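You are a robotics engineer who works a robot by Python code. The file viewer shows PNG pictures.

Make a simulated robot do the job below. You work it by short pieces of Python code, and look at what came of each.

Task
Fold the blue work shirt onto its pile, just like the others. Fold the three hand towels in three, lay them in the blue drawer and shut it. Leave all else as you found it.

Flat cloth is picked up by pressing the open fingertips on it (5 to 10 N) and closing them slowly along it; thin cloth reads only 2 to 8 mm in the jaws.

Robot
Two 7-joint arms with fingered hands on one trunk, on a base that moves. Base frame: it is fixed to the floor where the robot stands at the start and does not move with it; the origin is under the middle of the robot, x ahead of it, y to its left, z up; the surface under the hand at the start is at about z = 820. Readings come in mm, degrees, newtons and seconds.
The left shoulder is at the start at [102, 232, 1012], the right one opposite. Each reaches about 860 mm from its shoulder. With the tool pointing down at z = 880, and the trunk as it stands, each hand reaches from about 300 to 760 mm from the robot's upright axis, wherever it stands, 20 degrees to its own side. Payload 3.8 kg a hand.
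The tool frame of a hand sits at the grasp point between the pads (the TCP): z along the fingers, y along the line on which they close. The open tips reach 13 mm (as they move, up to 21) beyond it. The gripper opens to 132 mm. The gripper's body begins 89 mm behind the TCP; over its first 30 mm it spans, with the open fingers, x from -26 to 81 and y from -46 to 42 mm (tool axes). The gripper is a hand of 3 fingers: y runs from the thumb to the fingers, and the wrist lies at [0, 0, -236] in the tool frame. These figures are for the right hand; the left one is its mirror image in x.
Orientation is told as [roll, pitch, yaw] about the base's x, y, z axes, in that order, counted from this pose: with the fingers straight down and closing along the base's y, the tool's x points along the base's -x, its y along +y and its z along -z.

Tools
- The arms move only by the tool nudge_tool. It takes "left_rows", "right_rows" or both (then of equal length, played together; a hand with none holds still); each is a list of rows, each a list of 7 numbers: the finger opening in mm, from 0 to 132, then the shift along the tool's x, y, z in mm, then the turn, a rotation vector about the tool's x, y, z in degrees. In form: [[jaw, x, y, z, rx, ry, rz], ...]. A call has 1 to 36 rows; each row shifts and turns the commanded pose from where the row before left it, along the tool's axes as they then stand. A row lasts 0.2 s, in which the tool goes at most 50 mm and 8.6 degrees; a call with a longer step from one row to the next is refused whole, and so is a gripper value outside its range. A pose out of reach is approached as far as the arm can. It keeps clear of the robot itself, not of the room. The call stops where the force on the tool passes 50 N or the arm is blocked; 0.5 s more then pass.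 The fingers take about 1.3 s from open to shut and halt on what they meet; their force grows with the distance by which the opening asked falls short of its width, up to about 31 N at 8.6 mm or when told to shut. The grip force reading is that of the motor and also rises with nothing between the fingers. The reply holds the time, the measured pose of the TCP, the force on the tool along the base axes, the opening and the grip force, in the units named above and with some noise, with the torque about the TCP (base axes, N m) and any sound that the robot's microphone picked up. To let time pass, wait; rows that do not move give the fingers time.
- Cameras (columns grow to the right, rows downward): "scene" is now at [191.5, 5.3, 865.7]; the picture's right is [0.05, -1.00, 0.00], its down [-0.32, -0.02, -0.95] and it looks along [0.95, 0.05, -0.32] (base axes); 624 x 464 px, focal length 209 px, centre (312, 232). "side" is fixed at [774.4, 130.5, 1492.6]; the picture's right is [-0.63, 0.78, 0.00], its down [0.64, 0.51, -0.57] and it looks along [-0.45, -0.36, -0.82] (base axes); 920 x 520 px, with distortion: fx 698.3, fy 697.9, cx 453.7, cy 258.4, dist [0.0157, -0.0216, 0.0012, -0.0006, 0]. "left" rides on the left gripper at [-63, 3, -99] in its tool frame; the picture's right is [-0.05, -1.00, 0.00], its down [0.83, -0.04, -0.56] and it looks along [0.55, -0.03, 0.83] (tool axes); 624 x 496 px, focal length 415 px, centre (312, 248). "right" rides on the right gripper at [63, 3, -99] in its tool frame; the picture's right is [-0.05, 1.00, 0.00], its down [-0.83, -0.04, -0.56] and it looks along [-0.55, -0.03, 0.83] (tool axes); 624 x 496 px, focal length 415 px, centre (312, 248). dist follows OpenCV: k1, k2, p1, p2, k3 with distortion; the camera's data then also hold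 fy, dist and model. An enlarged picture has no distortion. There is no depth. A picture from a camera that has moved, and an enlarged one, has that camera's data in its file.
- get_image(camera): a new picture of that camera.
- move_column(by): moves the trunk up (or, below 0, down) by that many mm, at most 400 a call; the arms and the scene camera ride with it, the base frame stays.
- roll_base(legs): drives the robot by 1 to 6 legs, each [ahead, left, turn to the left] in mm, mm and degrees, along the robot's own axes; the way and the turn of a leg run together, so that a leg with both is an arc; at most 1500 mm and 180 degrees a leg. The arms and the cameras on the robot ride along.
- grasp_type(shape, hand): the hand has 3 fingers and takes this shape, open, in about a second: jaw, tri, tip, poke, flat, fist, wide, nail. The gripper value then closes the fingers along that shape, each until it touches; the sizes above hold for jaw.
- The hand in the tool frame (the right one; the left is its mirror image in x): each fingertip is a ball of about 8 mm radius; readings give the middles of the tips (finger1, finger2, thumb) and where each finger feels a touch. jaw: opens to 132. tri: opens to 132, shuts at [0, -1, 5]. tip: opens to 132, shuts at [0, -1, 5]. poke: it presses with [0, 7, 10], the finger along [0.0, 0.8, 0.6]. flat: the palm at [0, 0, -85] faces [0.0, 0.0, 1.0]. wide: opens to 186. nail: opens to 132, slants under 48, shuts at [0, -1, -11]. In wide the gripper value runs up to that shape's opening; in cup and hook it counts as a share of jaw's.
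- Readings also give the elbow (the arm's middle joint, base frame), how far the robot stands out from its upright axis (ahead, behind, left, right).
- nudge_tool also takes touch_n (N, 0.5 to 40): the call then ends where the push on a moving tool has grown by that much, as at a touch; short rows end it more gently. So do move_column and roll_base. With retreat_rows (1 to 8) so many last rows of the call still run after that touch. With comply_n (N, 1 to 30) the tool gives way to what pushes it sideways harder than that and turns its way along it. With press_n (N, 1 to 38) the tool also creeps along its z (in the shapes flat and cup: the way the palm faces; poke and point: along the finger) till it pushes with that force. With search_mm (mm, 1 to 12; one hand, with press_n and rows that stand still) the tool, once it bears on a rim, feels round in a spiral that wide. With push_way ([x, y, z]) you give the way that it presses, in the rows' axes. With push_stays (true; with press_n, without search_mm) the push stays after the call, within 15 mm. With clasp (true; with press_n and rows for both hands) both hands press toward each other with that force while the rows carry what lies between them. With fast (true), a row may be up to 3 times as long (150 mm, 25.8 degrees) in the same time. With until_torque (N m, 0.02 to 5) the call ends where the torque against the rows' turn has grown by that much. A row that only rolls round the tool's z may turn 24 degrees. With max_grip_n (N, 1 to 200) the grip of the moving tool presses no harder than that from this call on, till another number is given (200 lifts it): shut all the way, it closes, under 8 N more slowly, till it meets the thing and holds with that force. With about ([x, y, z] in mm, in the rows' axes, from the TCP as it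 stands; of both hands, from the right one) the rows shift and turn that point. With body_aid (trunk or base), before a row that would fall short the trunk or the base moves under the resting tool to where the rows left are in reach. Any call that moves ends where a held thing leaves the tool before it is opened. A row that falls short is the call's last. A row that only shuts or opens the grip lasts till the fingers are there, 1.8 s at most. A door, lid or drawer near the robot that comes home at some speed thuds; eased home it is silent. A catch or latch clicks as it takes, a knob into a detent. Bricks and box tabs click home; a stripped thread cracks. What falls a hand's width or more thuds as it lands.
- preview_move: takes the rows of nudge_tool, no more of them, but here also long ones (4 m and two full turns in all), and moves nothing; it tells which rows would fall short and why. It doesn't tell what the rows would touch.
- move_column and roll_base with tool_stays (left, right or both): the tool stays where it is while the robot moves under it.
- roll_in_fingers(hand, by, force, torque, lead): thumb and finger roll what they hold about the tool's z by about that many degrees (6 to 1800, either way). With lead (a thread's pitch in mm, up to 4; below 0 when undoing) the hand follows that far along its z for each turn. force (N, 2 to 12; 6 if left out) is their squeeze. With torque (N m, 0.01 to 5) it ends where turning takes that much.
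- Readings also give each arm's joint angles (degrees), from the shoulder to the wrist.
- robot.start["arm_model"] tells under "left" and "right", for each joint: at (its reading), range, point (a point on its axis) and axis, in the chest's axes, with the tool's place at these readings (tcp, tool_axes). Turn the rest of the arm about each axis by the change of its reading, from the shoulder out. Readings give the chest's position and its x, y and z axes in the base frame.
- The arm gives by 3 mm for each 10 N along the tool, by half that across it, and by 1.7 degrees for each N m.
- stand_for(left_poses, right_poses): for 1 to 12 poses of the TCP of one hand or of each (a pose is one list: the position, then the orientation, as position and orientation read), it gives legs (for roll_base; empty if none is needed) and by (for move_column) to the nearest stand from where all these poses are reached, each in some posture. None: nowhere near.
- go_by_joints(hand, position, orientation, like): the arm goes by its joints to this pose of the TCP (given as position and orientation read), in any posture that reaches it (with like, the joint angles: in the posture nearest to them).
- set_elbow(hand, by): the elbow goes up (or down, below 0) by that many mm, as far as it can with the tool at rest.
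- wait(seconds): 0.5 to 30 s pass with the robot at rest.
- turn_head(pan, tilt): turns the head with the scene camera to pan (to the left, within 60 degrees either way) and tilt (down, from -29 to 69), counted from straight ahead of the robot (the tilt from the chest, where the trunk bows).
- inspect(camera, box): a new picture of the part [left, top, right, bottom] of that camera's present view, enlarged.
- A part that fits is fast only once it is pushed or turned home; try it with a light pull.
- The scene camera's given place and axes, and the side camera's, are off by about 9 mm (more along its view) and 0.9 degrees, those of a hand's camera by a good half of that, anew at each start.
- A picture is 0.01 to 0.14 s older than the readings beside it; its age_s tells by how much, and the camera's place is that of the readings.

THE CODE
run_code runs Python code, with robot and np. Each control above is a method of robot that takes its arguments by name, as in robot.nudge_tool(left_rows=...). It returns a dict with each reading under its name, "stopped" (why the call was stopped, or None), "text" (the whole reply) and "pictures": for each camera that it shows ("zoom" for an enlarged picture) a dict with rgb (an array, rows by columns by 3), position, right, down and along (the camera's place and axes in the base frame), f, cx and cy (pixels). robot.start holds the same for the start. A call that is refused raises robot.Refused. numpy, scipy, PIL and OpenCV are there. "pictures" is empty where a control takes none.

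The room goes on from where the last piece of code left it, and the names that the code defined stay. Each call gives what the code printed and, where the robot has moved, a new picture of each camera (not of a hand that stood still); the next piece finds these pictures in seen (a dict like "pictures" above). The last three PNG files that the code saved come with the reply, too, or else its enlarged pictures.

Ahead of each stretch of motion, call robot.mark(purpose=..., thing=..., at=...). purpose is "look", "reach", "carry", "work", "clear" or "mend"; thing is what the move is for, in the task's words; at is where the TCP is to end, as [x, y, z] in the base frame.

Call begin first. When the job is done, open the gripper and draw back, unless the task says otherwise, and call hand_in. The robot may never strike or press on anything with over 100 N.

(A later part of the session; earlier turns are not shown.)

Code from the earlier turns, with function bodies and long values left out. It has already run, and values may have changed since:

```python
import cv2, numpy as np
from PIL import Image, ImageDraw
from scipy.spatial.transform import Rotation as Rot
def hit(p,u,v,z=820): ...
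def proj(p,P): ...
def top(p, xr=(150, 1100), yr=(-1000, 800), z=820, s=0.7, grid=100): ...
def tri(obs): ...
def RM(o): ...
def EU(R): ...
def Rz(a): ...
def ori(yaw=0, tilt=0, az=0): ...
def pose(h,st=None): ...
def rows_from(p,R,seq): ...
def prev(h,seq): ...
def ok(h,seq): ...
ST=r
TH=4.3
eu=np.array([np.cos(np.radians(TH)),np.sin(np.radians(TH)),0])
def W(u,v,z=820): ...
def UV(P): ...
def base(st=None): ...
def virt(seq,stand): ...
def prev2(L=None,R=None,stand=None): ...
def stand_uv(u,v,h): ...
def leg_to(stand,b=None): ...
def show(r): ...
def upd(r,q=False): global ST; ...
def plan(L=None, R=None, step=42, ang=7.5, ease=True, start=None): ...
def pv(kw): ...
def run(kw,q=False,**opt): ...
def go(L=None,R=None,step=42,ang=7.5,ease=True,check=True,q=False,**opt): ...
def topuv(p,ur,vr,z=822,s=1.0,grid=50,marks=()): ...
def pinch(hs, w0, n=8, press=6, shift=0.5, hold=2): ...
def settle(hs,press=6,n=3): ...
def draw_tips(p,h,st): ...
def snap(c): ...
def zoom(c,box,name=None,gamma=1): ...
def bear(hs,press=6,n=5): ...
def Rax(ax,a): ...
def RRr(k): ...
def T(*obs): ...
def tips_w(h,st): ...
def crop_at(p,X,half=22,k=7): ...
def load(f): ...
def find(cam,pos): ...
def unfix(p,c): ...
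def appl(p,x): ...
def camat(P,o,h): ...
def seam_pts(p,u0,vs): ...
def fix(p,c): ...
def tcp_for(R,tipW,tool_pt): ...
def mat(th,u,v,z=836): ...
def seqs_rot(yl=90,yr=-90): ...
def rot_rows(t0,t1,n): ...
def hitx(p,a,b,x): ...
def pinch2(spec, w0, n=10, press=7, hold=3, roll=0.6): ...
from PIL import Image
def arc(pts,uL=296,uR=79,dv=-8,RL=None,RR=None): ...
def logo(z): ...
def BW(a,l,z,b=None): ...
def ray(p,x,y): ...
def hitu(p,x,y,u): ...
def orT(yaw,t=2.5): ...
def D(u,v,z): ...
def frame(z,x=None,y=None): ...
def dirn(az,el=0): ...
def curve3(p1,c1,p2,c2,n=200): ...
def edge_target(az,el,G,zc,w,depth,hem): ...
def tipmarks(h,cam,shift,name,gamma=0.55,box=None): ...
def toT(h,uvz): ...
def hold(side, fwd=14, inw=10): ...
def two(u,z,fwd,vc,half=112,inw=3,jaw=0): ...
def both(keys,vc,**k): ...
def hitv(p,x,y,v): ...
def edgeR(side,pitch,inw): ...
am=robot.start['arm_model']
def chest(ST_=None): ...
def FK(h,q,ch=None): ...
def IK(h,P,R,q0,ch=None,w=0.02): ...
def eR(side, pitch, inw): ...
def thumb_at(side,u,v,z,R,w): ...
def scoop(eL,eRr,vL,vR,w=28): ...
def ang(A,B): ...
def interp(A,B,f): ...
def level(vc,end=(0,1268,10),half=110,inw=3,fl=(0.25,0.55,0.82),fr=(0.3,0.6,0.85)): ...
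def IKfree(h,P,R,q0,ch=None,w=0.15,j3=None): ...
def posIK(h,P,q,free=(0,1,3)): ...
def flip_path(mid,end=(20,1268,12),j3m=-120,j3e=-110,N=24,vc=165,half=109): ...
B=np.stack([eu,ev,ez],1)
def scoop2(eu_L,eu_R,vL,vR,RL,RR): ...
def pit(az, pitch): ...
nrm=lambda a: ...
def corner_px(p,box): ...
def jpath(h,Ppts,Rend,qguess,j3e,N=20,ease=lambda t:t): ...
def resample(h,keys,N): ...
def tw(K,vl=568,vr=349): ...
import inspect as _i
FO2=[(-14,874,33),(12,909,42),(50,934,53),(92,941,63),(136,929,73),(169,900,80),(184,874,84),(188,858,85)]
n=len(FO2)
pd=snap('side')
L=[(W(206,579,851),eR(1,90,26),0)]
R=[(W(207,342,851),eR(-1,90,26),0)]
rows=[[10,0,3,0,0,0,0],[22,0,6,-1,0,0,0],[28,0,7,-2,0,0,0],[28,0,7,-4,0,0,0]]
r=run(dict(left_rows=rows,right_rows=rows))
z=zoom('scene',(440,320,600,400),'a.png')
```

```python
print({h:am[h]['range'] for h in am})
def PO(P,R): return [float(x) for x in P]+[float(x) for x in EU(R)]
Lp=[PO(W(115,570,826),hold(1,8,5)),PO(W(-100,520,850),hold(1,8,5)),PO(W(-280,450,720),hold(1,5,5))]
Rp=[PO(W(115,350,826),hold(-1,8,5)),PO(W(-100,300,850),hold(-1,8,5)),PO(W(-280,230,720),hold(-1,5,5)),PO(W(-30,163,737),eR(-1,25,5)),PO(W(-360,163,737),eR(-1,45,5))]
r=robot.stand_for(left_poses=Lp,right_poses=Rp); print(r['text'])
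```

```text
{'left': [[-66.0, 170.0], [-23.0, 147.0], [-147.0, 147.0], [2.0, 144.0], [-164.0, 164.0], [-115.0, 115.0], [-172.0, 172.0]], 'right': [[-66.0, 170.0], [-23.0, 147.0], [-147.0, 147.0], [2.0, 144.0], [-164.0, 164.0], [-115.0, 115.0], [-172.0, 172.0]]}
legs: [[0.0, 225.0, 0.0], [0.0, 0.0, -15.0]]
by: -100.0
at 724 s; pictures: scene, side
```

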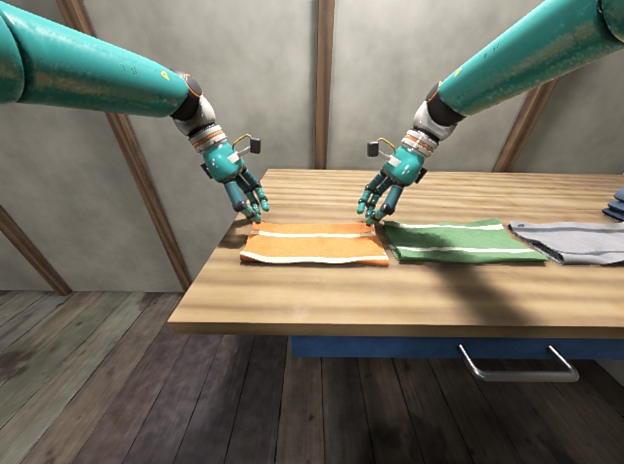

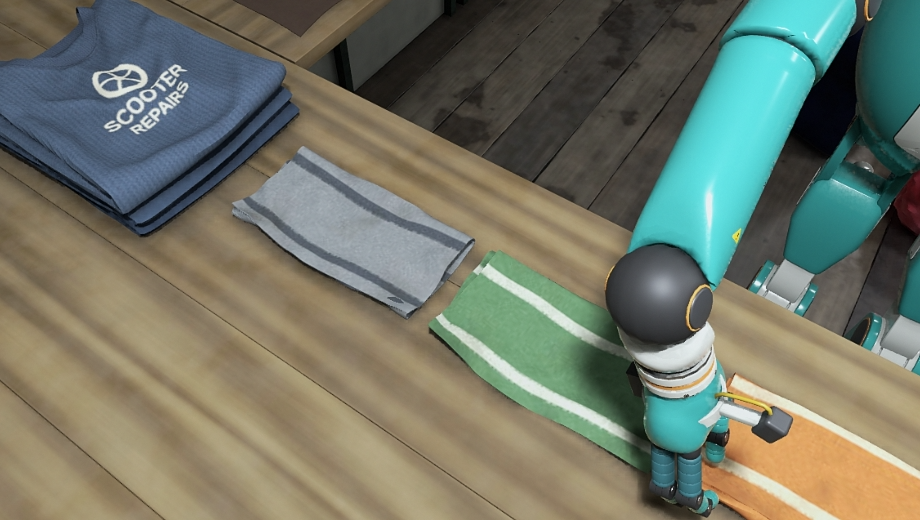

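```python
def chest_at(u,v,dz):
    f=-dz/182.; pit_=np.radians(6.57+(32.5-6.57)*f); x=-19+73*f
    c=W(u+x,v-2,1184+dz); C=B@Rot.from_rotvec([0,pit_,0]).as_matrix(); return c,C
def sols(h,P,R,ch,j3s=(-100,-70,-40,-10,20,50)):
    out=[]
    lo,hi=np.array(am[h]['range']).T
    for j3 in j3s:
        for s6,j5,j7 in ((70,-60,-120),(70,-60,120),(-70,120,0),(-70,-120,0),(70,60,0)):
            q,e=IKfree(h,P,R,np.array([50,30,j3,70,j5,s6,j7],float),ch=ch,j3=j3)
            q[6]=(q[6]+180)%360-180
            if e<1.5 and not any(np.abs(q-o).max()<6 for o in out): out.append(q)
    return out
for (bu,dz) in ((-590,0),(-590,-100)):
    ch=chest_at(bu,400,dz); print('====',bu,dz)
    for nm,h,P,R in [('pinchR','right',W(115,350,826),hold(-1,8,3)),('layR','right',W(-260,230,720),hold(-1,5,3)),('handle','right',W(-30,163,737),eR(-1,25,0)),('pulled','right',W(-340,163,737),eR(-1,45,0)),('pinchL','left',W(115,570,826),hold(1,8,3)),('layL','left',W(-260,450,720),hold(1,5,3))]:
        print(nm)
        for q in sols(h,P,R,ch,(-90,-50,-10,30)): print('   ',q,'elbow',UV(FK(h,q,ch)[2][3]).round())
```

```text
==== -590 0
pinchR
layR
    [  61.   54.  -90.  116. -128.   63.  -95.] elbow [-340.  -43. 1085.]
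    [ 61.  54. -90. 116.  52. -63.  85.] elbow [-340.  -43. 1085.]
    [  29.   43.  -50.  116. -138.   88. -118.] elbow [-442.  -34.  959.]
    [ 29.  43. -50. 116.  42. -88.  62.] elbow [-442.  -34.  959.]
    [  10.   14.  -19.  115. -164.  106. -152.] elbow [-538.   89.  868.]
    [   7.    1.  -10.  114.    3. -109.   13.] elbow [-557.  156.  859.]
handle
    [ 51.  48. -90.  90. -26. -56. 119.] elbow [-362.  -30. 1028.]
    [ 51.  48. -90.  90. 154.  56. -61.] elbow [-362.  -30. 1028.]
    [ 26.  40. -50.  90. -29. -43.  87.] elbow [-456.  -23.  943.]
    [ 26.  40. -50.  90. 151.  43. -93.] elbow [-456.  -23.  943.]
    [ 10.  11. -10.  89. -14. -28.  28.] elbow [-537.  102.  866.]
    [  11.   12.  -12.   89.  164.   28. -148.] elbow [-531.   98.  868.]
    [  16.  -22.   30.   89. -159.   30.  131.] elbow [-521.  267.  884.]
    [ 16. -22.  30.  89.  21. -30. -49.] elbow [-521.  267.  884.]
pulled
    [ 23.  63. -90. 136. -30. -79. 104.] elbow [-503. -112. 1018.]
    [ 23.  63. -90. 136. 150.  79. -76.] elbow [-503. -112. 1018.]
    [-12.  53. -50. 135. -29. -63.  75.] elbow [-656.  -88.  978.]
    [ -12.   53.  -50.  135.  151.   63. -105.] elbow [-656.  -88.  978.]
    [ -42.  -23.    1.  134. -164.   48.  142.] elbow [-774.  295.  951.]
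    [-40.  -1. -10. 134.   1. -45.  -5.] elbow [-805.  183.  937.]
    [ -33.   23.  -23.  134.  164.   48. -148.] elbow [-782.   52.  940.]
pinchL
layL
    [  66.   35.  -90.  108. -126.   70.  -86.] elbow [-294.  743. 1057.]
    [ 66.  35. -90. 108.  54. -70.  94.] elbow [-294.  743. 1057.]
    [  31.   21.  -50.  107. -150.   99. -117.] elbow [-426.  718.  908.]
    [ 31.  22. -50. 107.  30. -99.  63.] elbow [-426.  723.  910.]
    [   6.  -23.  -12.  106.  -22. -103.    7.] elbow [-566.  508.  887.]
    [   6.  -23.  -12.  106.  158.  103. -173.] elbow [-566.  508.  887.]
==== -590 -100
pinchR
layR
    [  86.   68.  -90.  137. -120.   70.  -85.] elbow [-294.  -65. 1056.]
    [ 86.  68. -90. 137.  60. -70.  95.] elbow [-294.  -65. 1056.]
    [  52.   58.  -50.  136. -124.   94. -101.] elbow [-360.  -70.  926.]
    [ 52.  58. -50. 136.  56. -94.  79.] elbow [-360.  -70.  926.]
handle
    [ 71.  66. -90. 117. -16. -68. 113.] elbow [-323.  -77.  997.]
    [ 71.  66. -90. 117. 164.  68. -67.] elbow [-323.  -77.  997.]
    [ 41.  57. -50. 116. -16. -60.  85.] elbow [-405.  -79.  897.]
    [ 41.  57. -50. 116. 164.  60. -95.] elbow [-405.  -79.  897.]
    [ 20.  20. -10. 115.  -9. -49.  30.] elbow [-513.   59.  768.]
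    [ 25. -23.  25. 116.   8. -49. -34.] elbow [-514.  280.  778.]
pulled
pinchL
    [ 108.   35.  -90.   36.  -76.   73. -157.] elbow [-202.  672. 1094.]
    [108.  35. -90.  36. 104. -73.  23.] elbow [-202.  672. 1094.]
    [  98.   31.  -50.   35. -113.   86. -158.] elbow [-204.  668. 1051.]
    [ 98.  31. -50.  35.  67. -86.  22.] elbow [-204.  668. 1051.]
    [  92.   21.  -10.   35. -151.   95. -167.] elbow [-209.  638. 1015.]
    [ 92.  21. -10.  35.  29. -95.  13.] elbow [-209.  638. 1015.]
    [ 94.   9.  30.  35. -12. -97.   0.] elbow [-213.  590. 1010.]
    [ 95.   8.  34.  35. 164.  97. 179.] elbow [-213.  585. 1014.]
layL
    [  93.   45.  -90.  128. -117.   76.  -72.] elbow [-226.  749. 1031.]
    [ 93.  45. -90. 128.  63. -76. 108.] elbow [-226.  749. 1031.]
    [  55.   30.  -50.  127. -135.  112.  -98.] elbow [-329.  735.  846.]
    [  55.   30.  -50.  127.   45. -112.   82.] elbow [-329.  735.  846.]
at 724 s; pictures: none, as the robot has not moved
```

```python
L=[(W(226,590,885),eR(1,86,24),32),(W(190,610,945),eR(1,74,14),40)]
R=[(W(224,335,885),eR(-1,86,24),32),(W(185,315,965),eR(-1,72,20),46)]
print(pv(plan(L,R)))
robot.mark(purpose='clear',thing='orange hand towel',at=[float(x) for x in R[-1][0]])
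r=go(L=L,R=R)
print(ST['left_joint angles'],ST['right_joint angles'])
robot.mark(purpose='reach',thing='blue drawer',at=[float(x) for x in W(45,280,965)])
r=upd(robot.roll_base(legs=[leg_to(stand_uv(-540,435,TH))]))
print(UV(np.r_[base()[:2],0]))
```

```text
every row is in reach
left uv [194.8 609.2 946.6] xyz [416.6, 451.1, 946.6] o [16.1, -13.0, -90.0] F [0.9, -0.2, -0.7] open 38.7 g 0.0
right uv [188.9 314.6 963.8] xyz [432.8, 156.9, 963.8] o [19.2, 20.1, -78.5] F [-0.3, 0.5, 0.4] open 45.9 g 0.1
t 725.9 base [-168.8, 269.8, 4.3] stopped None ["left joints allow a turn about the tool's z of: [30.0, -340.0]", "right joints allow a turn about the tool's z of: [0.0, -360.0]"]
[74.3, 46.1, -54.9, 79.8, -103.1, 76.1, -136.8] [124.9, 43.0, -147.8, 83.2, 0.1, 26.4, 170.1]
left uv [ 58.2 569.4 946.2] xyz [283.3, 401.2, 946.2] o [16.1, -13.0, -90.1] F [0.3, -0.6, 0.4] open 38.8 g 0.0
right uv [ 52.  276.4 963.1] xyz [299.1, 108.5, 963.1] o [19.2, 20.1, -78.6] F [0.3, 0.3, 0.1] open 45.9 g 0.1
t 727.9 base [-301.8, 220.8, 4.3] stopped None []
[-538.8  433.4    0. ]
at 728 s; pictures: scene, right, left, side
```

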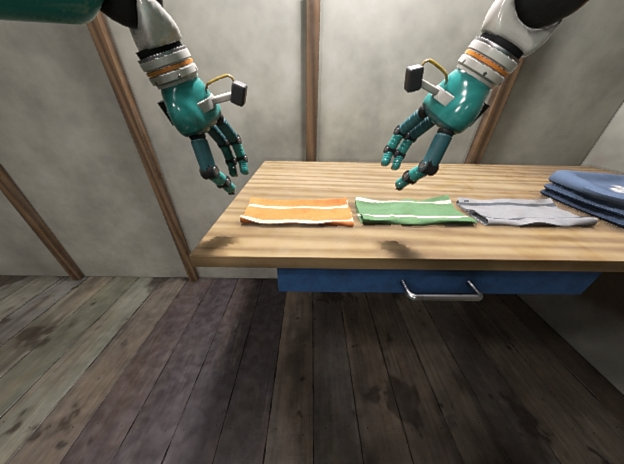

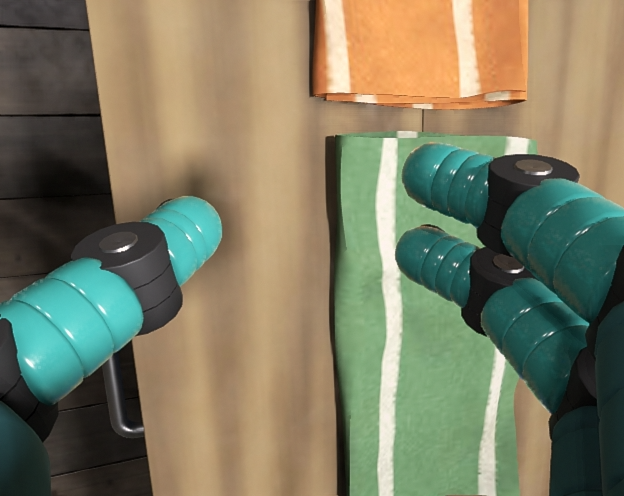

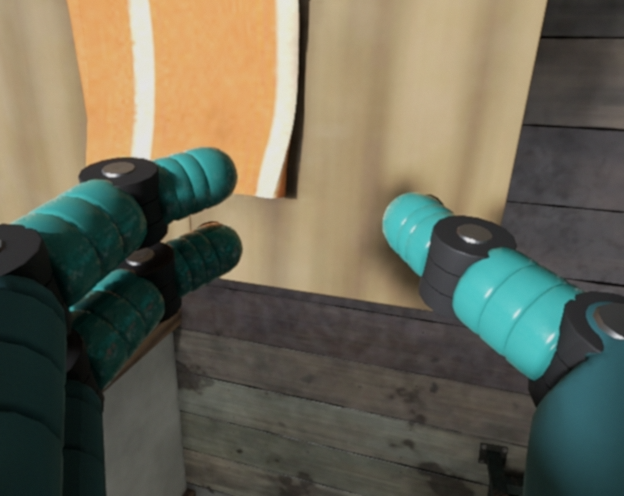

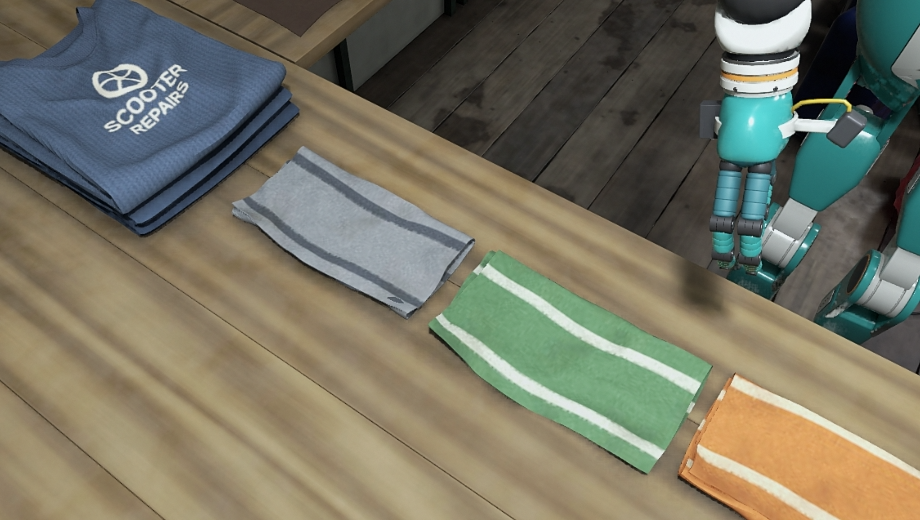

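```python
z_old=z
z=zoom('scene',(390,260,500,320),'a.png'); pr=snap('right'); ps=snap('scene')
zr=zoom('right',(70,330,220,460),'b.png')
print(ST['left_joint angles'],ST['right_joint angles'])
ch=chest(); qa=np.array(ST['right_joint angles'])
Pt=W(-135,165,850); Rt=eR(-1,32,0)
for q in sols('right',Pt,Rt,ch,(-90,-70,-50)): print(q)
```

```text
[74.3, 46.1, -54.9, 79.7, -103.2, 76.1, -136.8] [124.9, 43.0, -147.8, 83.2, 0.1, 26.4, 170.1]
[ 48.  75. -90. 137. -18. -73. 109.]
[ 48.  75. -90. 137. 162.  73. -71.]
[ 32.  73. -70. 137. -17. -69.  98.]
[ 32.  73. -70. 137. 163.  69. -82.]
[ 15.  67. -50. 137. -14. -66.  84.]
at 728 s; pictures: a.png, b.png
```

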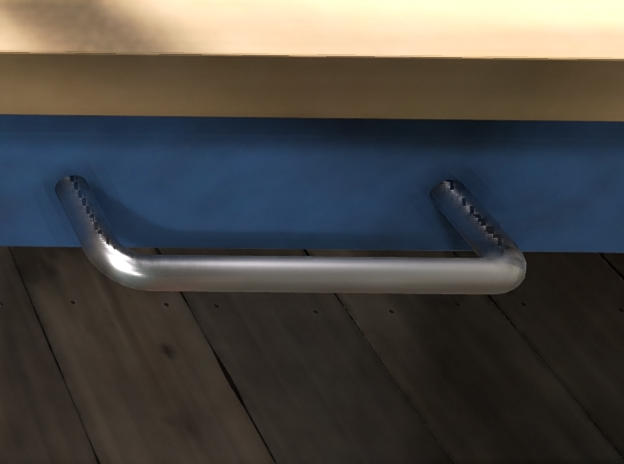

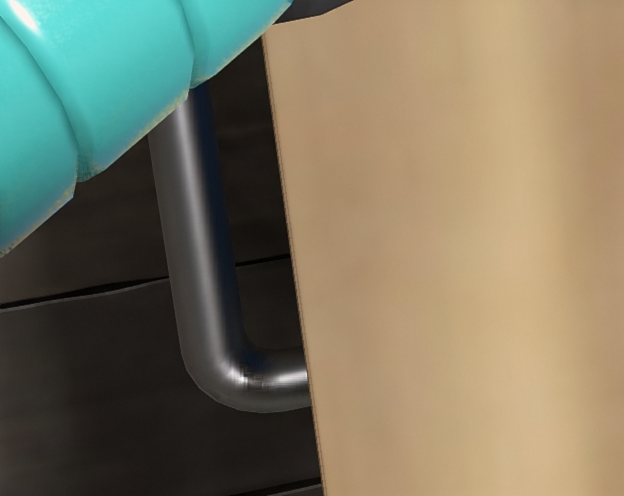

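```python
for zz in (725,735,745,755):
    print(zz,'scene',UV(hit(z,320,274,zz)),'old',UV(hit(z_old,340,295,zz)),'hand',UV(hit(zr,200,250,zz)),UV(hit(zr,280,380,zz)),'posts',UV(hit(z,72,188,zz)),UV(hit(z,445,192,zz)))
print('edge scene',UV(hit(z,320,56,820)),'hand',UV(hit(zr,290,250,820)))
print('drawer bottom',hitu(z,320,249,-2),hitu(z,320,249,-10))
qe=np.array([40,74,-80,137,-17,-71,103.])
for Pt,Rt in ((W(-135,165,850),eR(-1,32,0)),(W(-100,165,800),eR(-1,32,0))):
    qe=[q for q in sols('right',Pt,Rt,ch,(-70,)) if q[5]<0][0]; print(qe)
    for t in np.linspace(0,1,11):
        p,Q,pts=FK('right',qa+(qe-qa)*t); print(round(t,1),UV(p).round(),'wrist',UV(pts[5]).round(),'elbow',UV(pts[3]).round())
```

```text
725 scene [-38.8 156.2 725. ] old [-45.4 154.8 725. ] hand [-49.9 113.6 725. ] [-38.2  79.5 725. ] posts [  4.5 229.4 725. ] [ -0.4  86.8 725. ]
735 scene [-47.1 164.1 735. ] old [-49.6 163.7 735. ] hand [-47.7 119.  735. ] [-36.4  85.8 735. ] posts [ -5.1 235.1 735. ] [ -9.8  96.7 735. ]
745 scene [-55.4 171.9 745. ] old [-53.7 172.7 745. ] hand [-45.5 124.3 745. ] [-34.6  92.2 745. ] posts [-14.6 240.8 745. ] [-19.2 106.6 745. ]
755 scene [-63.7 179.8 755. ] old [-57.9 181.7 755. ] hand [-43.4 129.7 755. ] [-32.7  98.5 755. ] posts [-24.1 246.6 755. ] [-28.6 116.4 755. ]
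edge scene [-30.5 183.2 820. ] hand [-16.7 161.7 820. ]
drawer bottom [ -2.  126.3 695.6] [-10.  133.8 704.8]
[ 32.  73. -70. 137. -17. -69.  98.]
0.0 [ 52. 276. 962.] wrist [ -15.  190. 1172.] elbow [-240.  122. 1357.]
0.1 [ 25. 299. 902.] wrist [ -42.  194. 1103.] elbow [-228.   97. 1315.]
0.2 [ -4. 320. 858.] wrist [ -75.  199. 1048.] elbow [-225.   71. 1272.]
0.3 [-29. 335. 830.] wrist [-111.  203. 1008.] elbow [-231.   45. 1232.]
0.4 [-50. 342. 814.] wrist [-148.  205.  980.] elbow [-244.   19. 1194.]
0.5 [-65. 339. 808.] wrist [-184.  205.  963.] elbow [-263.   -5. 1160.]
0.6 [-77. 324. 809.] wrist [-218.  202.  954.] elbow [-288.  -28. 1132.]
0.7 [-86. 298. 815.] wrist [-249.  196.  953.] elbow [-318.  -49. 1110.]
0.8 [-97. 262. 824.] wrist [-278.  187.  956.] elbow [-352.  -68. 1094.]
0.9 [-112.  218.  837.] wrist [-306.  177.  964.] elbow [-386.  -85. 1085.]
1.0 [-132.  169.  853.] wrist [-334.  166.  976.] elbow [-421.  -99. 1083.]
[ 31.  66. -70. 124. -19. -63.  99.]
0.0 [ 52. 276. 962.] wrist [ -15.  190. 1172.] elbow [-240.  122. 1357.]
0.1 [ 30. 300. 902.] wrist [ -37.  196. 1104.] elbow [-227.  100. 1314.]
0.2 [  7. 321. 857.] wrist [ -65.  202. 1048.] elbow [-222.   77. 1270.]
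0.3 [-15. 337. 825.] wrist [ -97.  206. 1004.] elbow [-225.   54. 1227.]
0.4 [-32. 345. 804.] wrist [-130.  209.  971.] elbow [-236.   31. 1187.]
0.5 [-45. 343. 792.] wrist [-163.  210.  948.] elbow [-254.    9. 1150.]
0.6 [-54. 329. 786.] wrist [-194.  207.  932.] elbow [-278.  -12. 1118.]
0.7 [-62. 303. 784.] wrist [-223.  201.  923.] elbow [-307.  -32. 1091.]
0.8 [-70. 266. 785.] wrist [-250.  192.  919.] elbow [-340.  -50. 1070.]
0.9 [-83. 219. 789.] wrist [-276.  180.  919.] elbow [-376.  -67. 1056.]
1.0 [-102.  165.  797.] wrist [-302.  166.  922.] elbow [-413.  -81. 1048.]
at 728 s; pictures: none, as the robot has not moved
```

```python
Rh=eR(-1,22,0)
seq,Q=jpath('right',[W(0,245,930),W(-65,205,875),W(-100,175,815),W(-95,165,762)],Rh,[31,66,-70,124,-19,-63,99],-65,N=18)
print(Q.round())
rows=rows_from(*pose('right'),seq); a=np.array(rows); print(np.linalg.norm(a[:,1:4],axis=1).round(),np.linalg.norm(a[:,4:],axis=1).round(1))
print(pv(dict(right_rows=rows)))
kw=plan(R=[(W(0,245,930),eR(-1,55,14),48),(W(-65,205,875),eR(-1,40,8),50),(W(-100,175,815),eR(-1,28,3),50),(W(-95,165,762),Rh,50)])
print(len(kw['right_rows']),pv(kw))
for p,Rr,j in seq[::3]: print(UV(p),EU(Rr).round())
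```

```text
[[ 122.   50. -143.   88.   -2.   22.  166.]
 [ 119.   56. -139.   93.   -4.   17.  163.]
 [ 114.   62. -134.   98.   -7.   12.  159.]
 [ 109.   67. -129.  102.   -9.    8.  156.]
 [ 104.   71. -125.  106.  -11.    3.  152.]
 [  98.   75. -120.  110.  -14.   -2.  148.]
 [  91.   78. -116.  114.  -16.   -6.  145.]
 [  84.   81. -111.  117.  -18.  -11.  141.]
 [  77.   82. -106.  119.  -20.  -16.  138.]
 [  69.   83. -102.  121.  -23.  -20.  134.]
 [  62.   82.  -97.  122.  -25.  -25.  130.]
 [  55.   82.  -93.  123.  -27.  -30.  127.]
 [  48.   80.  -88.  123.  -30.  -35.  123.]
 [  42.   77.  -83.  121.  -32.  -39.  119.]
 [  36.   73.  -79.  120.  -34.  -44.  116.]
 [  30.   69.  -74.  118.  -36.  -49.  112.]
 [  25.   64.  -70.  115.  -39.  -53.  109.]
 [  21.   57.  -65.  112.  -41.  -58.  105.]]
[13. 15. 16. 17. 18. 21. 22. 22. 20. 19. 19. 17. 15. 13. 13. 12. 12. 12.] [4.9 4.5 4.1 3.7 3.4 3.  2.9 3.1 3.4 3.6 3.7 3.8 4.  4.3 4.5 4.8 5.3 5.9]
every row is in reach
8 right hand would fall short: row 2, 3, 4, 5, 6 (row 2: joint 3, 7 at its end (1 is at the shoulder); short by 32.0 mm and 9.0 degrees; another posture of the arm reaches the last pose; with body_aid the robot looks for a place from which the rows are in reach)
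[ 41.5 270.1 957.5] [ 22.  24. -77.]
[  6.4 248.9 934.5] [ 34.  30. -71.]
[-38.  222.5 901.3] [ 44.  29. -68.]
[-75.5 197.2 861.9] [ 51.  22. -67.]
[-99.2 176.9 821.4] [ 57.  12. -69.]
[-99.6 167.7 784.7] [ 64.   4. -76.]
at 728 s; pictures: scene, side
```

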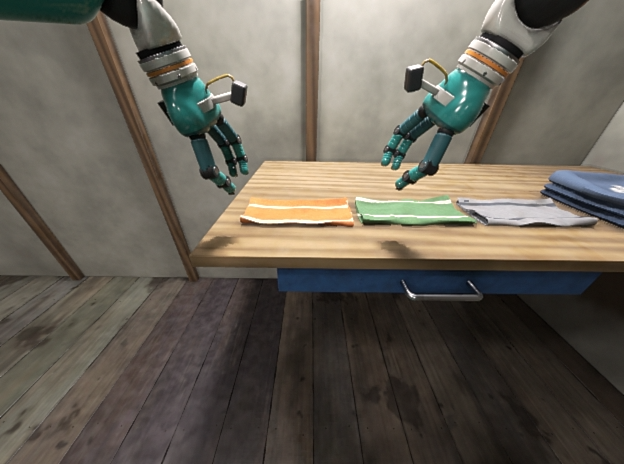

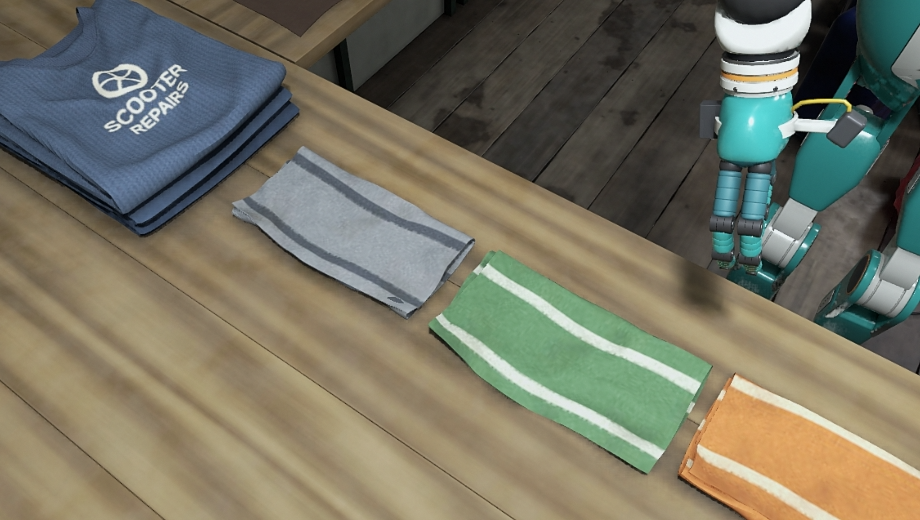

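```python
robot.mark(purpose='reach',thing='blue drawer',at=[float(x) for x in W(-95,165,762)])
r=run(dict(right_rows=rows))
print(ST['right_joint angles'],[UV(t) for t in tips_w('right',ST)])
```

```text
left uv [ 56.1 569.  945.8] xyz [281.3, 400.6, 945.8] o [16.2, -13.0, -90.1] F [0.2, 0.0, -0.6] open 38.8 g 0.0
right uv [-96.2 164.8 767.2] xyz [159.7, -13.9, 767.2] o [68.7, 0.0, -85.4] F [0.1, -0.1, 0.1] open 45.9 g 0.0
t 732.5 base [-302.0, 220.8, 4.3] stopped None ["right joints allow a turn about the tool's z of: [190.0, -330.0]"]
[48.2, 60.4, -101.4, 112.6, -37.9, -73.2, 126.1] [array([-79. , 177.1, 793.2]), array([-79.6, 152.7, 794.1]), array([-104.1,  164.1,  736.2])]
at 733 s; pictures: scene, right, side
```

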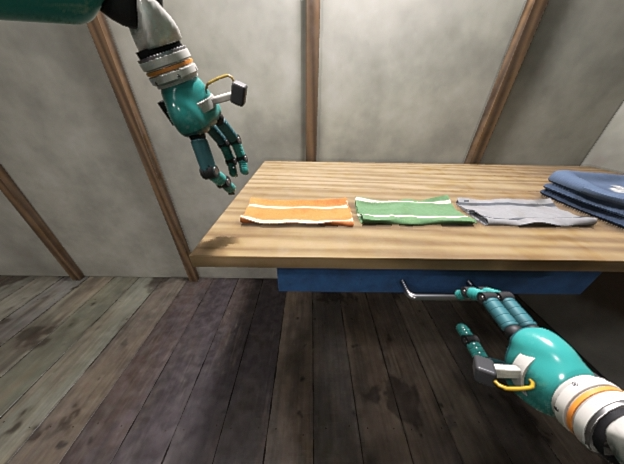

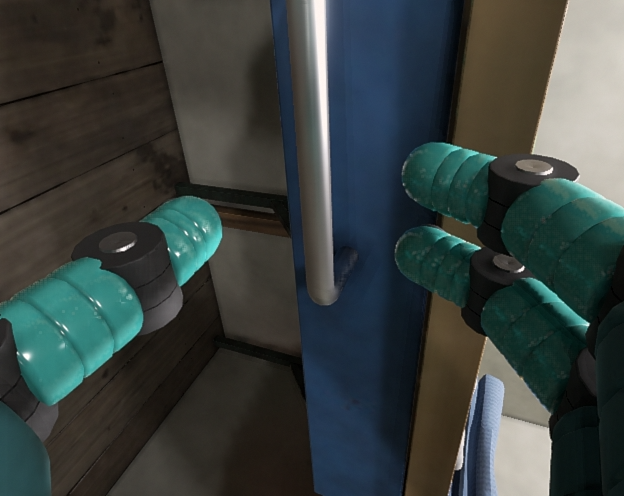

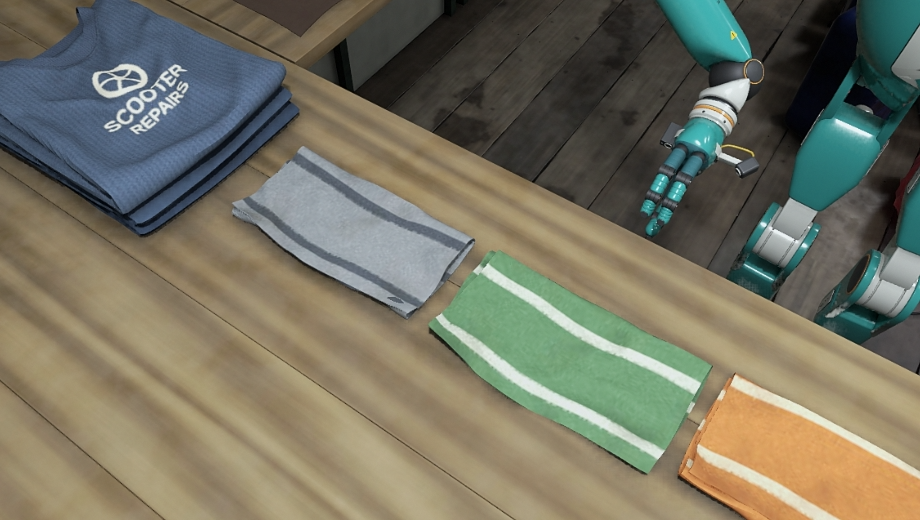

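```python
p2=snap('right')
for u in (-50,-46,-42): print(u,hitu(p2,306,20,u),hitu(p2,315,170,u),hitu(p2,323,292,u))
print('corner',T((p2,323,292),(zr,222,378)))
print('front: post',hitu(p2,348,258,0),hitu(p2,348,258,-5),'bottom',hitu(p2,305,350,0),'top',hitu(p2,428,320,0),'table edge',UV(hit(p2,480,380,820)),hitu(p2,430,350,-16))
```

```text
-50 [-50.  208.3 748.9] [-50.  161.2 749.2] [-50.  105.4 750. ]
-46 [-46.  208.  747.2] [-46.  159.4 747.6] [-46.  101.8 748.3]
-42 [-42.  207.6 745.6] [-42.  157.6 745.9] [-42.   98.3 746.7]
corner (array([-43.8,  98.6, 747.9]), array([1.3, 1.3]))
front: post [  0.   89.  745.3] [ -5.   92.7 746.9] bottom [  0.    6.2 714.2] top [ -0.   56.7 791.3] table edge [-34.1  58.  820. ] [-16.   50.8 795.3]
at 733 s; pictures: none, as the robot has not moved
```

```python
Pg=W(-44,164,747)+Rh[:,2]*9
robot.mark(purpose='reach',thing='blue drawer',at=[float(x) for x in Pg])
r=go(R=[(Pg-Rh[:,2]*28,Rh,44),(Pg,Rh,40)],step=20,q=True)
print(UV(pose('right')[0]),r['right_wrist_force'])
r=run(dict(right_rows=[[20,0,0,0,0,0,0],[0,0,0,0,0,0,0],[0]*7,[0]*7]),max_grip_n=24)
print(r['right_fingertips'],r.get('right_touch'))
```

```text
[-35.1 164.6 742.6] [0.1, 0.9, 0.2]
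left uv [ 56.6 568.9 945.9] xyz [281.8, 400.5, 945.9] o [16.2, -13.0, -90.1] F [0.5, 0.2, 0.5] open 38.8 g 0.1
right uv [-32.9 163.  740.8] xyz [223.0, -10.9, 740.8] o [68.2, 0.0, -85.5] F [3.6, 0.0, 0.1] open 0.1 g 24.3
t 736.2 base [-302.0, 220.8, 4.3] stopped None ["right joints allow a turn about the tool's z of: [190.0, -330.0]"]
[[12.0, 1.5, 3.1], [-11.9, 1.0, 3.1], [-0.1, -4.4, 1.9]] [None, None, [0.4, -2.6, -2.6]]
at 736 s; pictures: scene, right, side
```

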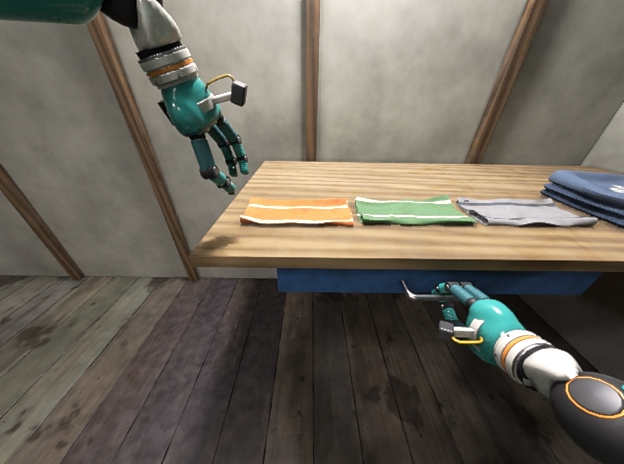

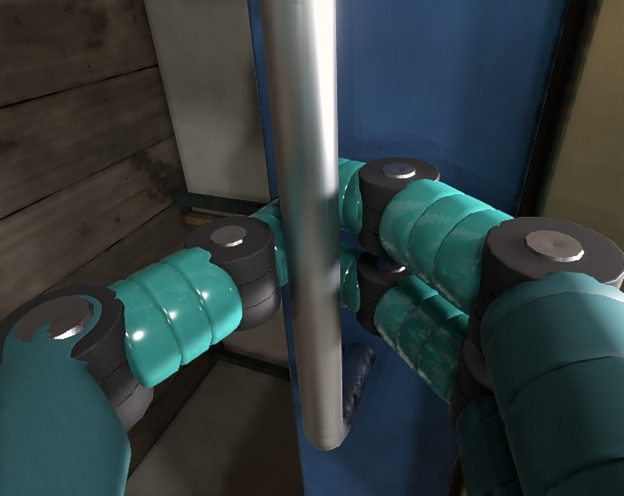

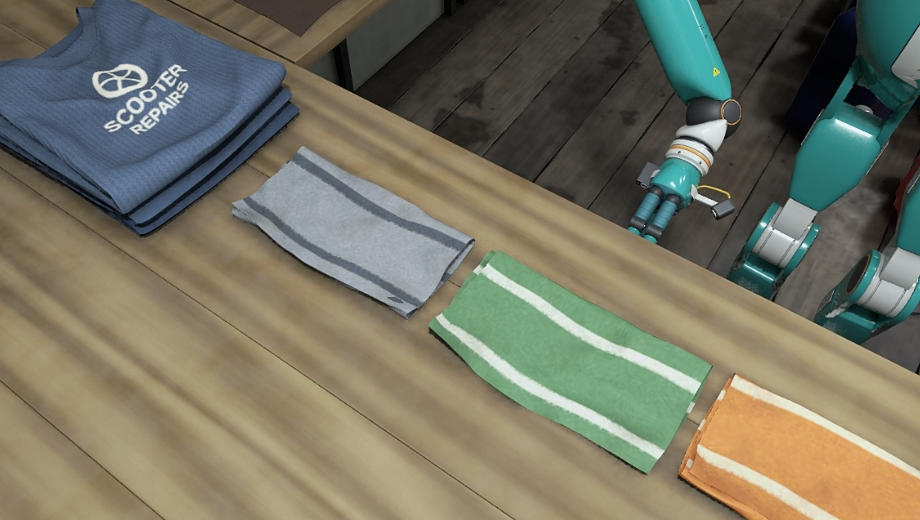

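```python
P0,R0h=pose('right')
print(prev2(R=[(P0-eu*d,R0h,0) for d in range(40,361,40)]))
d=R0h.T@(-eu)
steps=[4,7,10]+[13]*10+[9]
rows=[[0]+[float(x) for x in d*s]+[0,0,0] for s in steps]
robot.mark(purpose='work',thing='blue drawer',at=[float(x) for x in P0-eu*160])
r=run(dict(right_rows=rows),comply_n=10)
print(r['right_fingertips'],r.get('right_touch'),ST['right_joint angles'])
```

```text
every row is in reach
left uv [ 56.4 569.  945.6] xyz [281.6, 400.6, 945.6] o [16.1, -13.1, -90.1] F [-0.7, 0.2, -0.6] open 38.8 g 0.1
right uv [-193.7  163.8  741.1] xyz [62.6, -22.2, 741.1] o [68.2, 0.1, -85.5] F [2.1, 2.1, -0.3] open 0.1 g 24.3
t 739.4 base [-302.0, 220.8, 4.3] stopped None ["right joints allow a turn about the tool's z of: [210.0, -320.0]"]
[[12.0, 1.5, 3.1], [-11.9, 1.0, 3.1], [-0.1, -4.4, 1.9]] [None, None, [0.2, -1.8, -1.9]] [34.3, 60.5, -101.3, 117.4, -50.1, -80.7, 124.4]
at 739 s; pictures: scene, right, side
```

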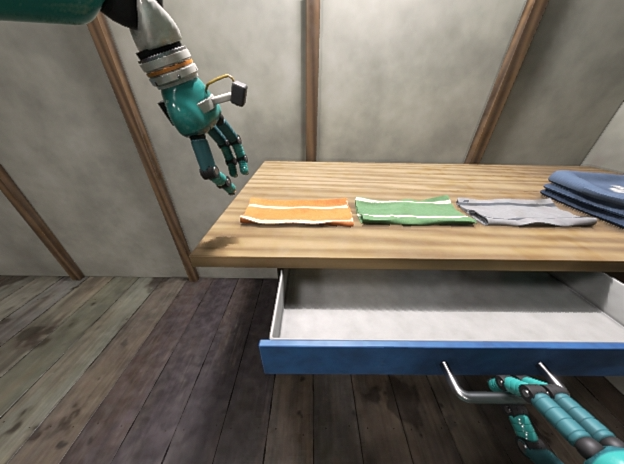

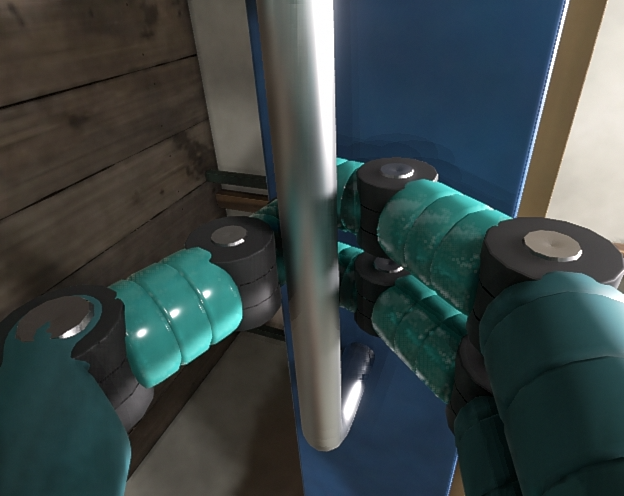

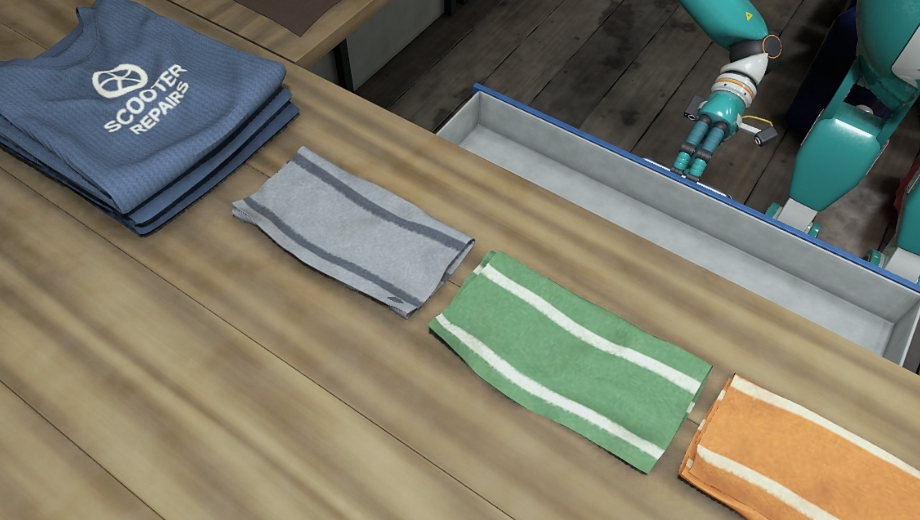

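```python
pd=snap('side'); ps=snap('scene')
zz=zoom('side',(700,0,920,330))
im=Image.fromarray(zz['rgb']); d=ImageDraw.Draw(im)
for v in (333,433):
  for zc,col in ((714,'red'),(790,'yellow'),(1000,'cyan')):
    for u in (-300,-350,-400,-450,-500,-540):
        q=proj(zz,W(u,v,zc)); d.ellipse([q[0]-3,q[1]-3,q[0]+3,q[1]+3],outline=col); d.text((q[0]+4,q[1]-4),f'{u},{v}',fill=col)
im.save('a.png')
print('front top R',UV(hit(pd,474,84,790)),'inner top R',UV(hit(pd,478,95,785)),'floor R',hitu(pd,478,123,-150),'floor L',hitu(pd,894,322,-150))
print('scene inner L',UV(hit(ps,279,338,720)),UV(hit(ps,286,305,720)),UV(hit(ps,288,270,720)),'R',UV(hit(ps,553,275,720)),UV(hit(ps,622,325,720)))
z2=zoom('scene',(240,180,624,400),'b.png',0.7)
```

```text
front top R [-160.  -164.6  790. ] inner top R [-147.9 -149.5  785. ] floor R [-150.  -148.8  727. ] floor L [-150.   480.6  723. ]
scene inner L [-117.3  488.8  720. ] [-48.1 483.4 720. ] [ 54.7 488.7 720. ] R [  25. -127.  720.] [-101.8 -127.2  720. ]
at 739 s; pictures: a.png, b.png
```

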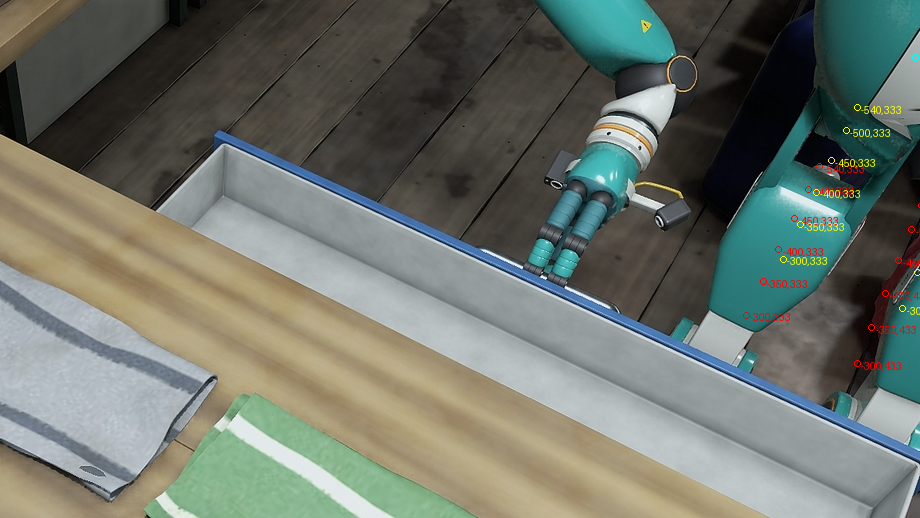

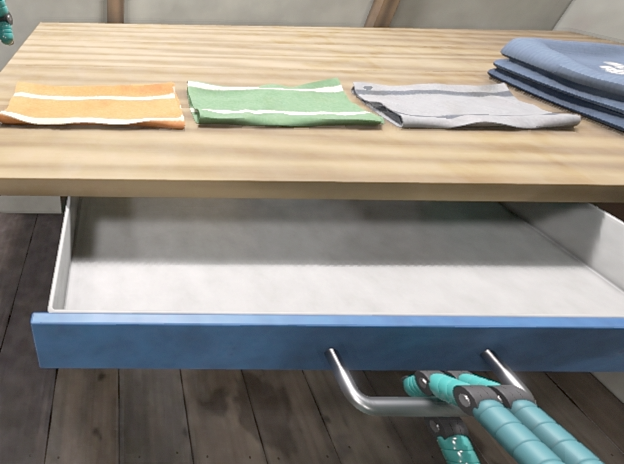

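```python
for nm,(x,y) in dict(hip=(830,110),thigh=(790,160),knee=(795,200),shin=(770,260),ankle=(725,335),belly=(880,120)).items():
    print(nm,[hitv(zz,x,y,v).round() for v in (280,310,340,433)])
print(ST['stands out'])
```

```text
hip [array([ 200.,  280., 1274.]), array([-478.,  310.,  819.]), array([-1157.,   340.,   365.]), array([-3260.,   433., -1043.])]
thigh [array([ 133.,  280., 1203.]), array([-683.,  310.,  604.]), array([-1499.,   340.,     4.]), array([-4029.,   433., -1854.])]
knee [array([ 287.,  280., 1306.]), array([-212.,  310.,  920.]), array([-711.,  340.,  533.]), array([-2258.,   433.,  -666.])]
shin [array([ 324.,  280., 1318.]), array([-100.,  310.,  956.]), array([-523.,  340.,  593.]), array([-1836.,   433.,  -531.])]
ankle [array([ 332.,  280., 1301.]), array([-74., 310., 902.]), array([-481.,  340.,  503.]), array([-1741.,   433.,  -732.])]
belly [array([ 359.,  280., 1381.]), array([   6.,  310., 1148.]), array([-347.,  340.,  914.]), array([-1441.,   433.,   190.])]
[648.0, 280.0, 461.0, 571.0]
at 739 s; pictures: none, as the robot has not moved
```

```python
pd2=dict(pd); pd2['position']=np.array(pd['position'])+D(-139,-39,0)
print('knee',T((pd,853,106),(pd2,853,157)))
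print('shin low',T((pd,812,205),(pd2,806,266)))
print('knee top edge',T((pd,826,112),(pd2,822,166)))
```

```text
knee (array([-770.4,  337.2,  540.6]), array([0.3, 0.3]))
shin low (array([-518.9,  351.5,  496.9]), array([2.3, 2.3]))
knee top edge (array([-674.3,  295.4,  577.1]), array([1.5, 1.5]))
at 739 s; pictures: none, as the robot has not moved
```

```python
P0,R0h=pose('right'); d=R0h.T@(-eu)
rows=[[0]+[float(x) for x in d*10]+[0,0,0] for s in range(14)]
robot.mark(purpose='work',thing='blue drawer',at=[float(x) for x in P0-eu*140])
r=run(dict(right_rows=rows),touch_n=9)
print(r['right_fingertips'],ST['right_joint angles'])
```

```text
left uv [ 56.6 568.9 945.6] xyz [281.8, 400.5, 945.6] o [16.1, -13.0, -90.1] F [0.2, -0.2, 0.3] open 38.8 g 0.0
right uv [-334.1  163.7  743. ] xyz [-77.4, -32.8, 743.0] o [68.2, 0.0, -85.5] F [3.5, 3.9, -4.9] open 0.1 g 24.9
t 745.5 base [-302.0, 220.7, 4.3] stopped None ["right joints allow a turn about the tool's z of: [50.0, -300.0]"]
[[12.5, -0.4, 3.7], [-11.7, -0.2, 2.9], [-0.1, -4.4, 1.9]] [20.3, 59.5, -109.9, 121.9, -67.6, -94.3, 123.1]
at 746 s; pictures: scene, right, side
```

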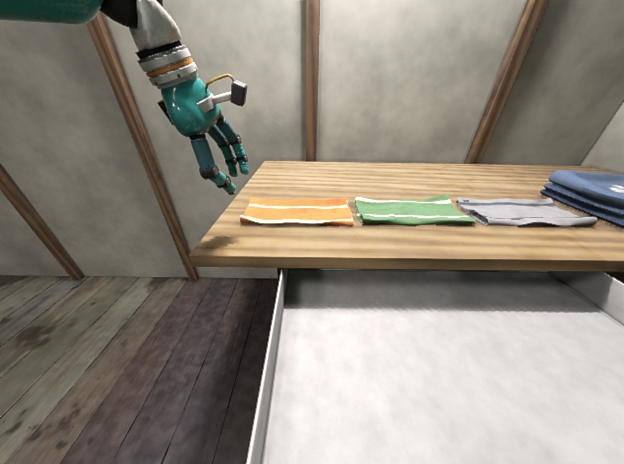

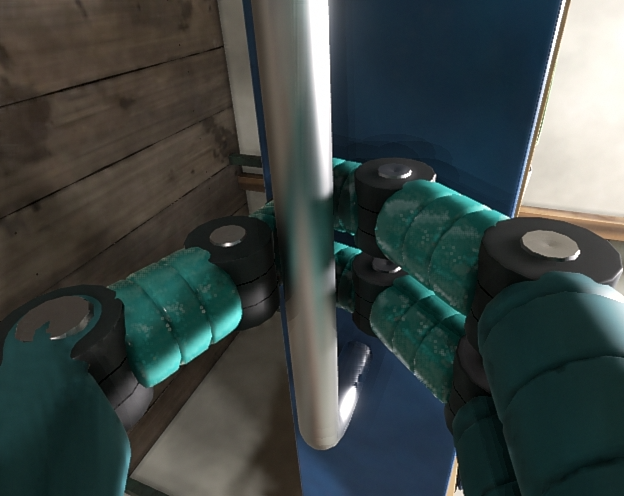

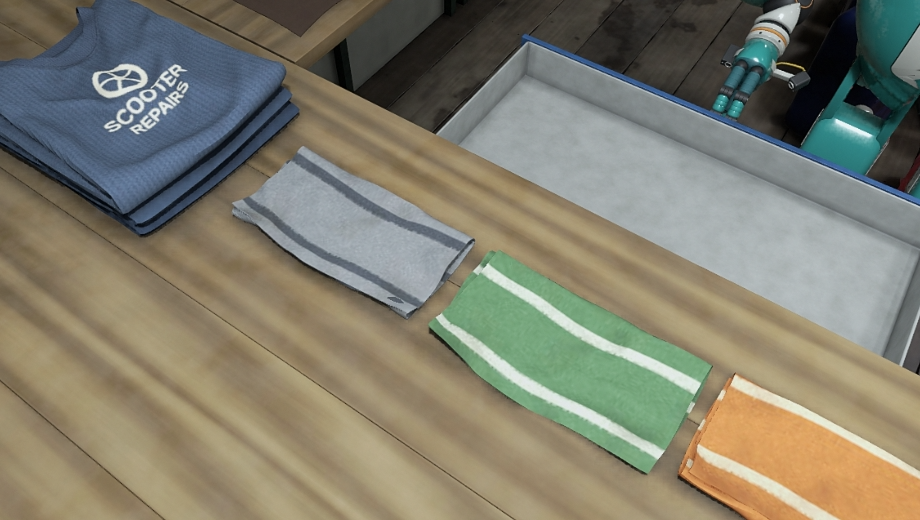

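```python
robot.mark(purpose='look',thing='blue drawer',at=[float(x) for x in pose('right')[0]])
r=upd(robot.turn_head(pan=0,tilt=54),q=True)
ps=snap('scene'); print(UV(ps['position']))
Image.fromarray(ps['rgb']).resize((1248,928),Image.BICUBIC).save('a.png')
```

```text
[-341.7  427.6 1033. ]
at 747 s; pictures: scene, side, a.png
```

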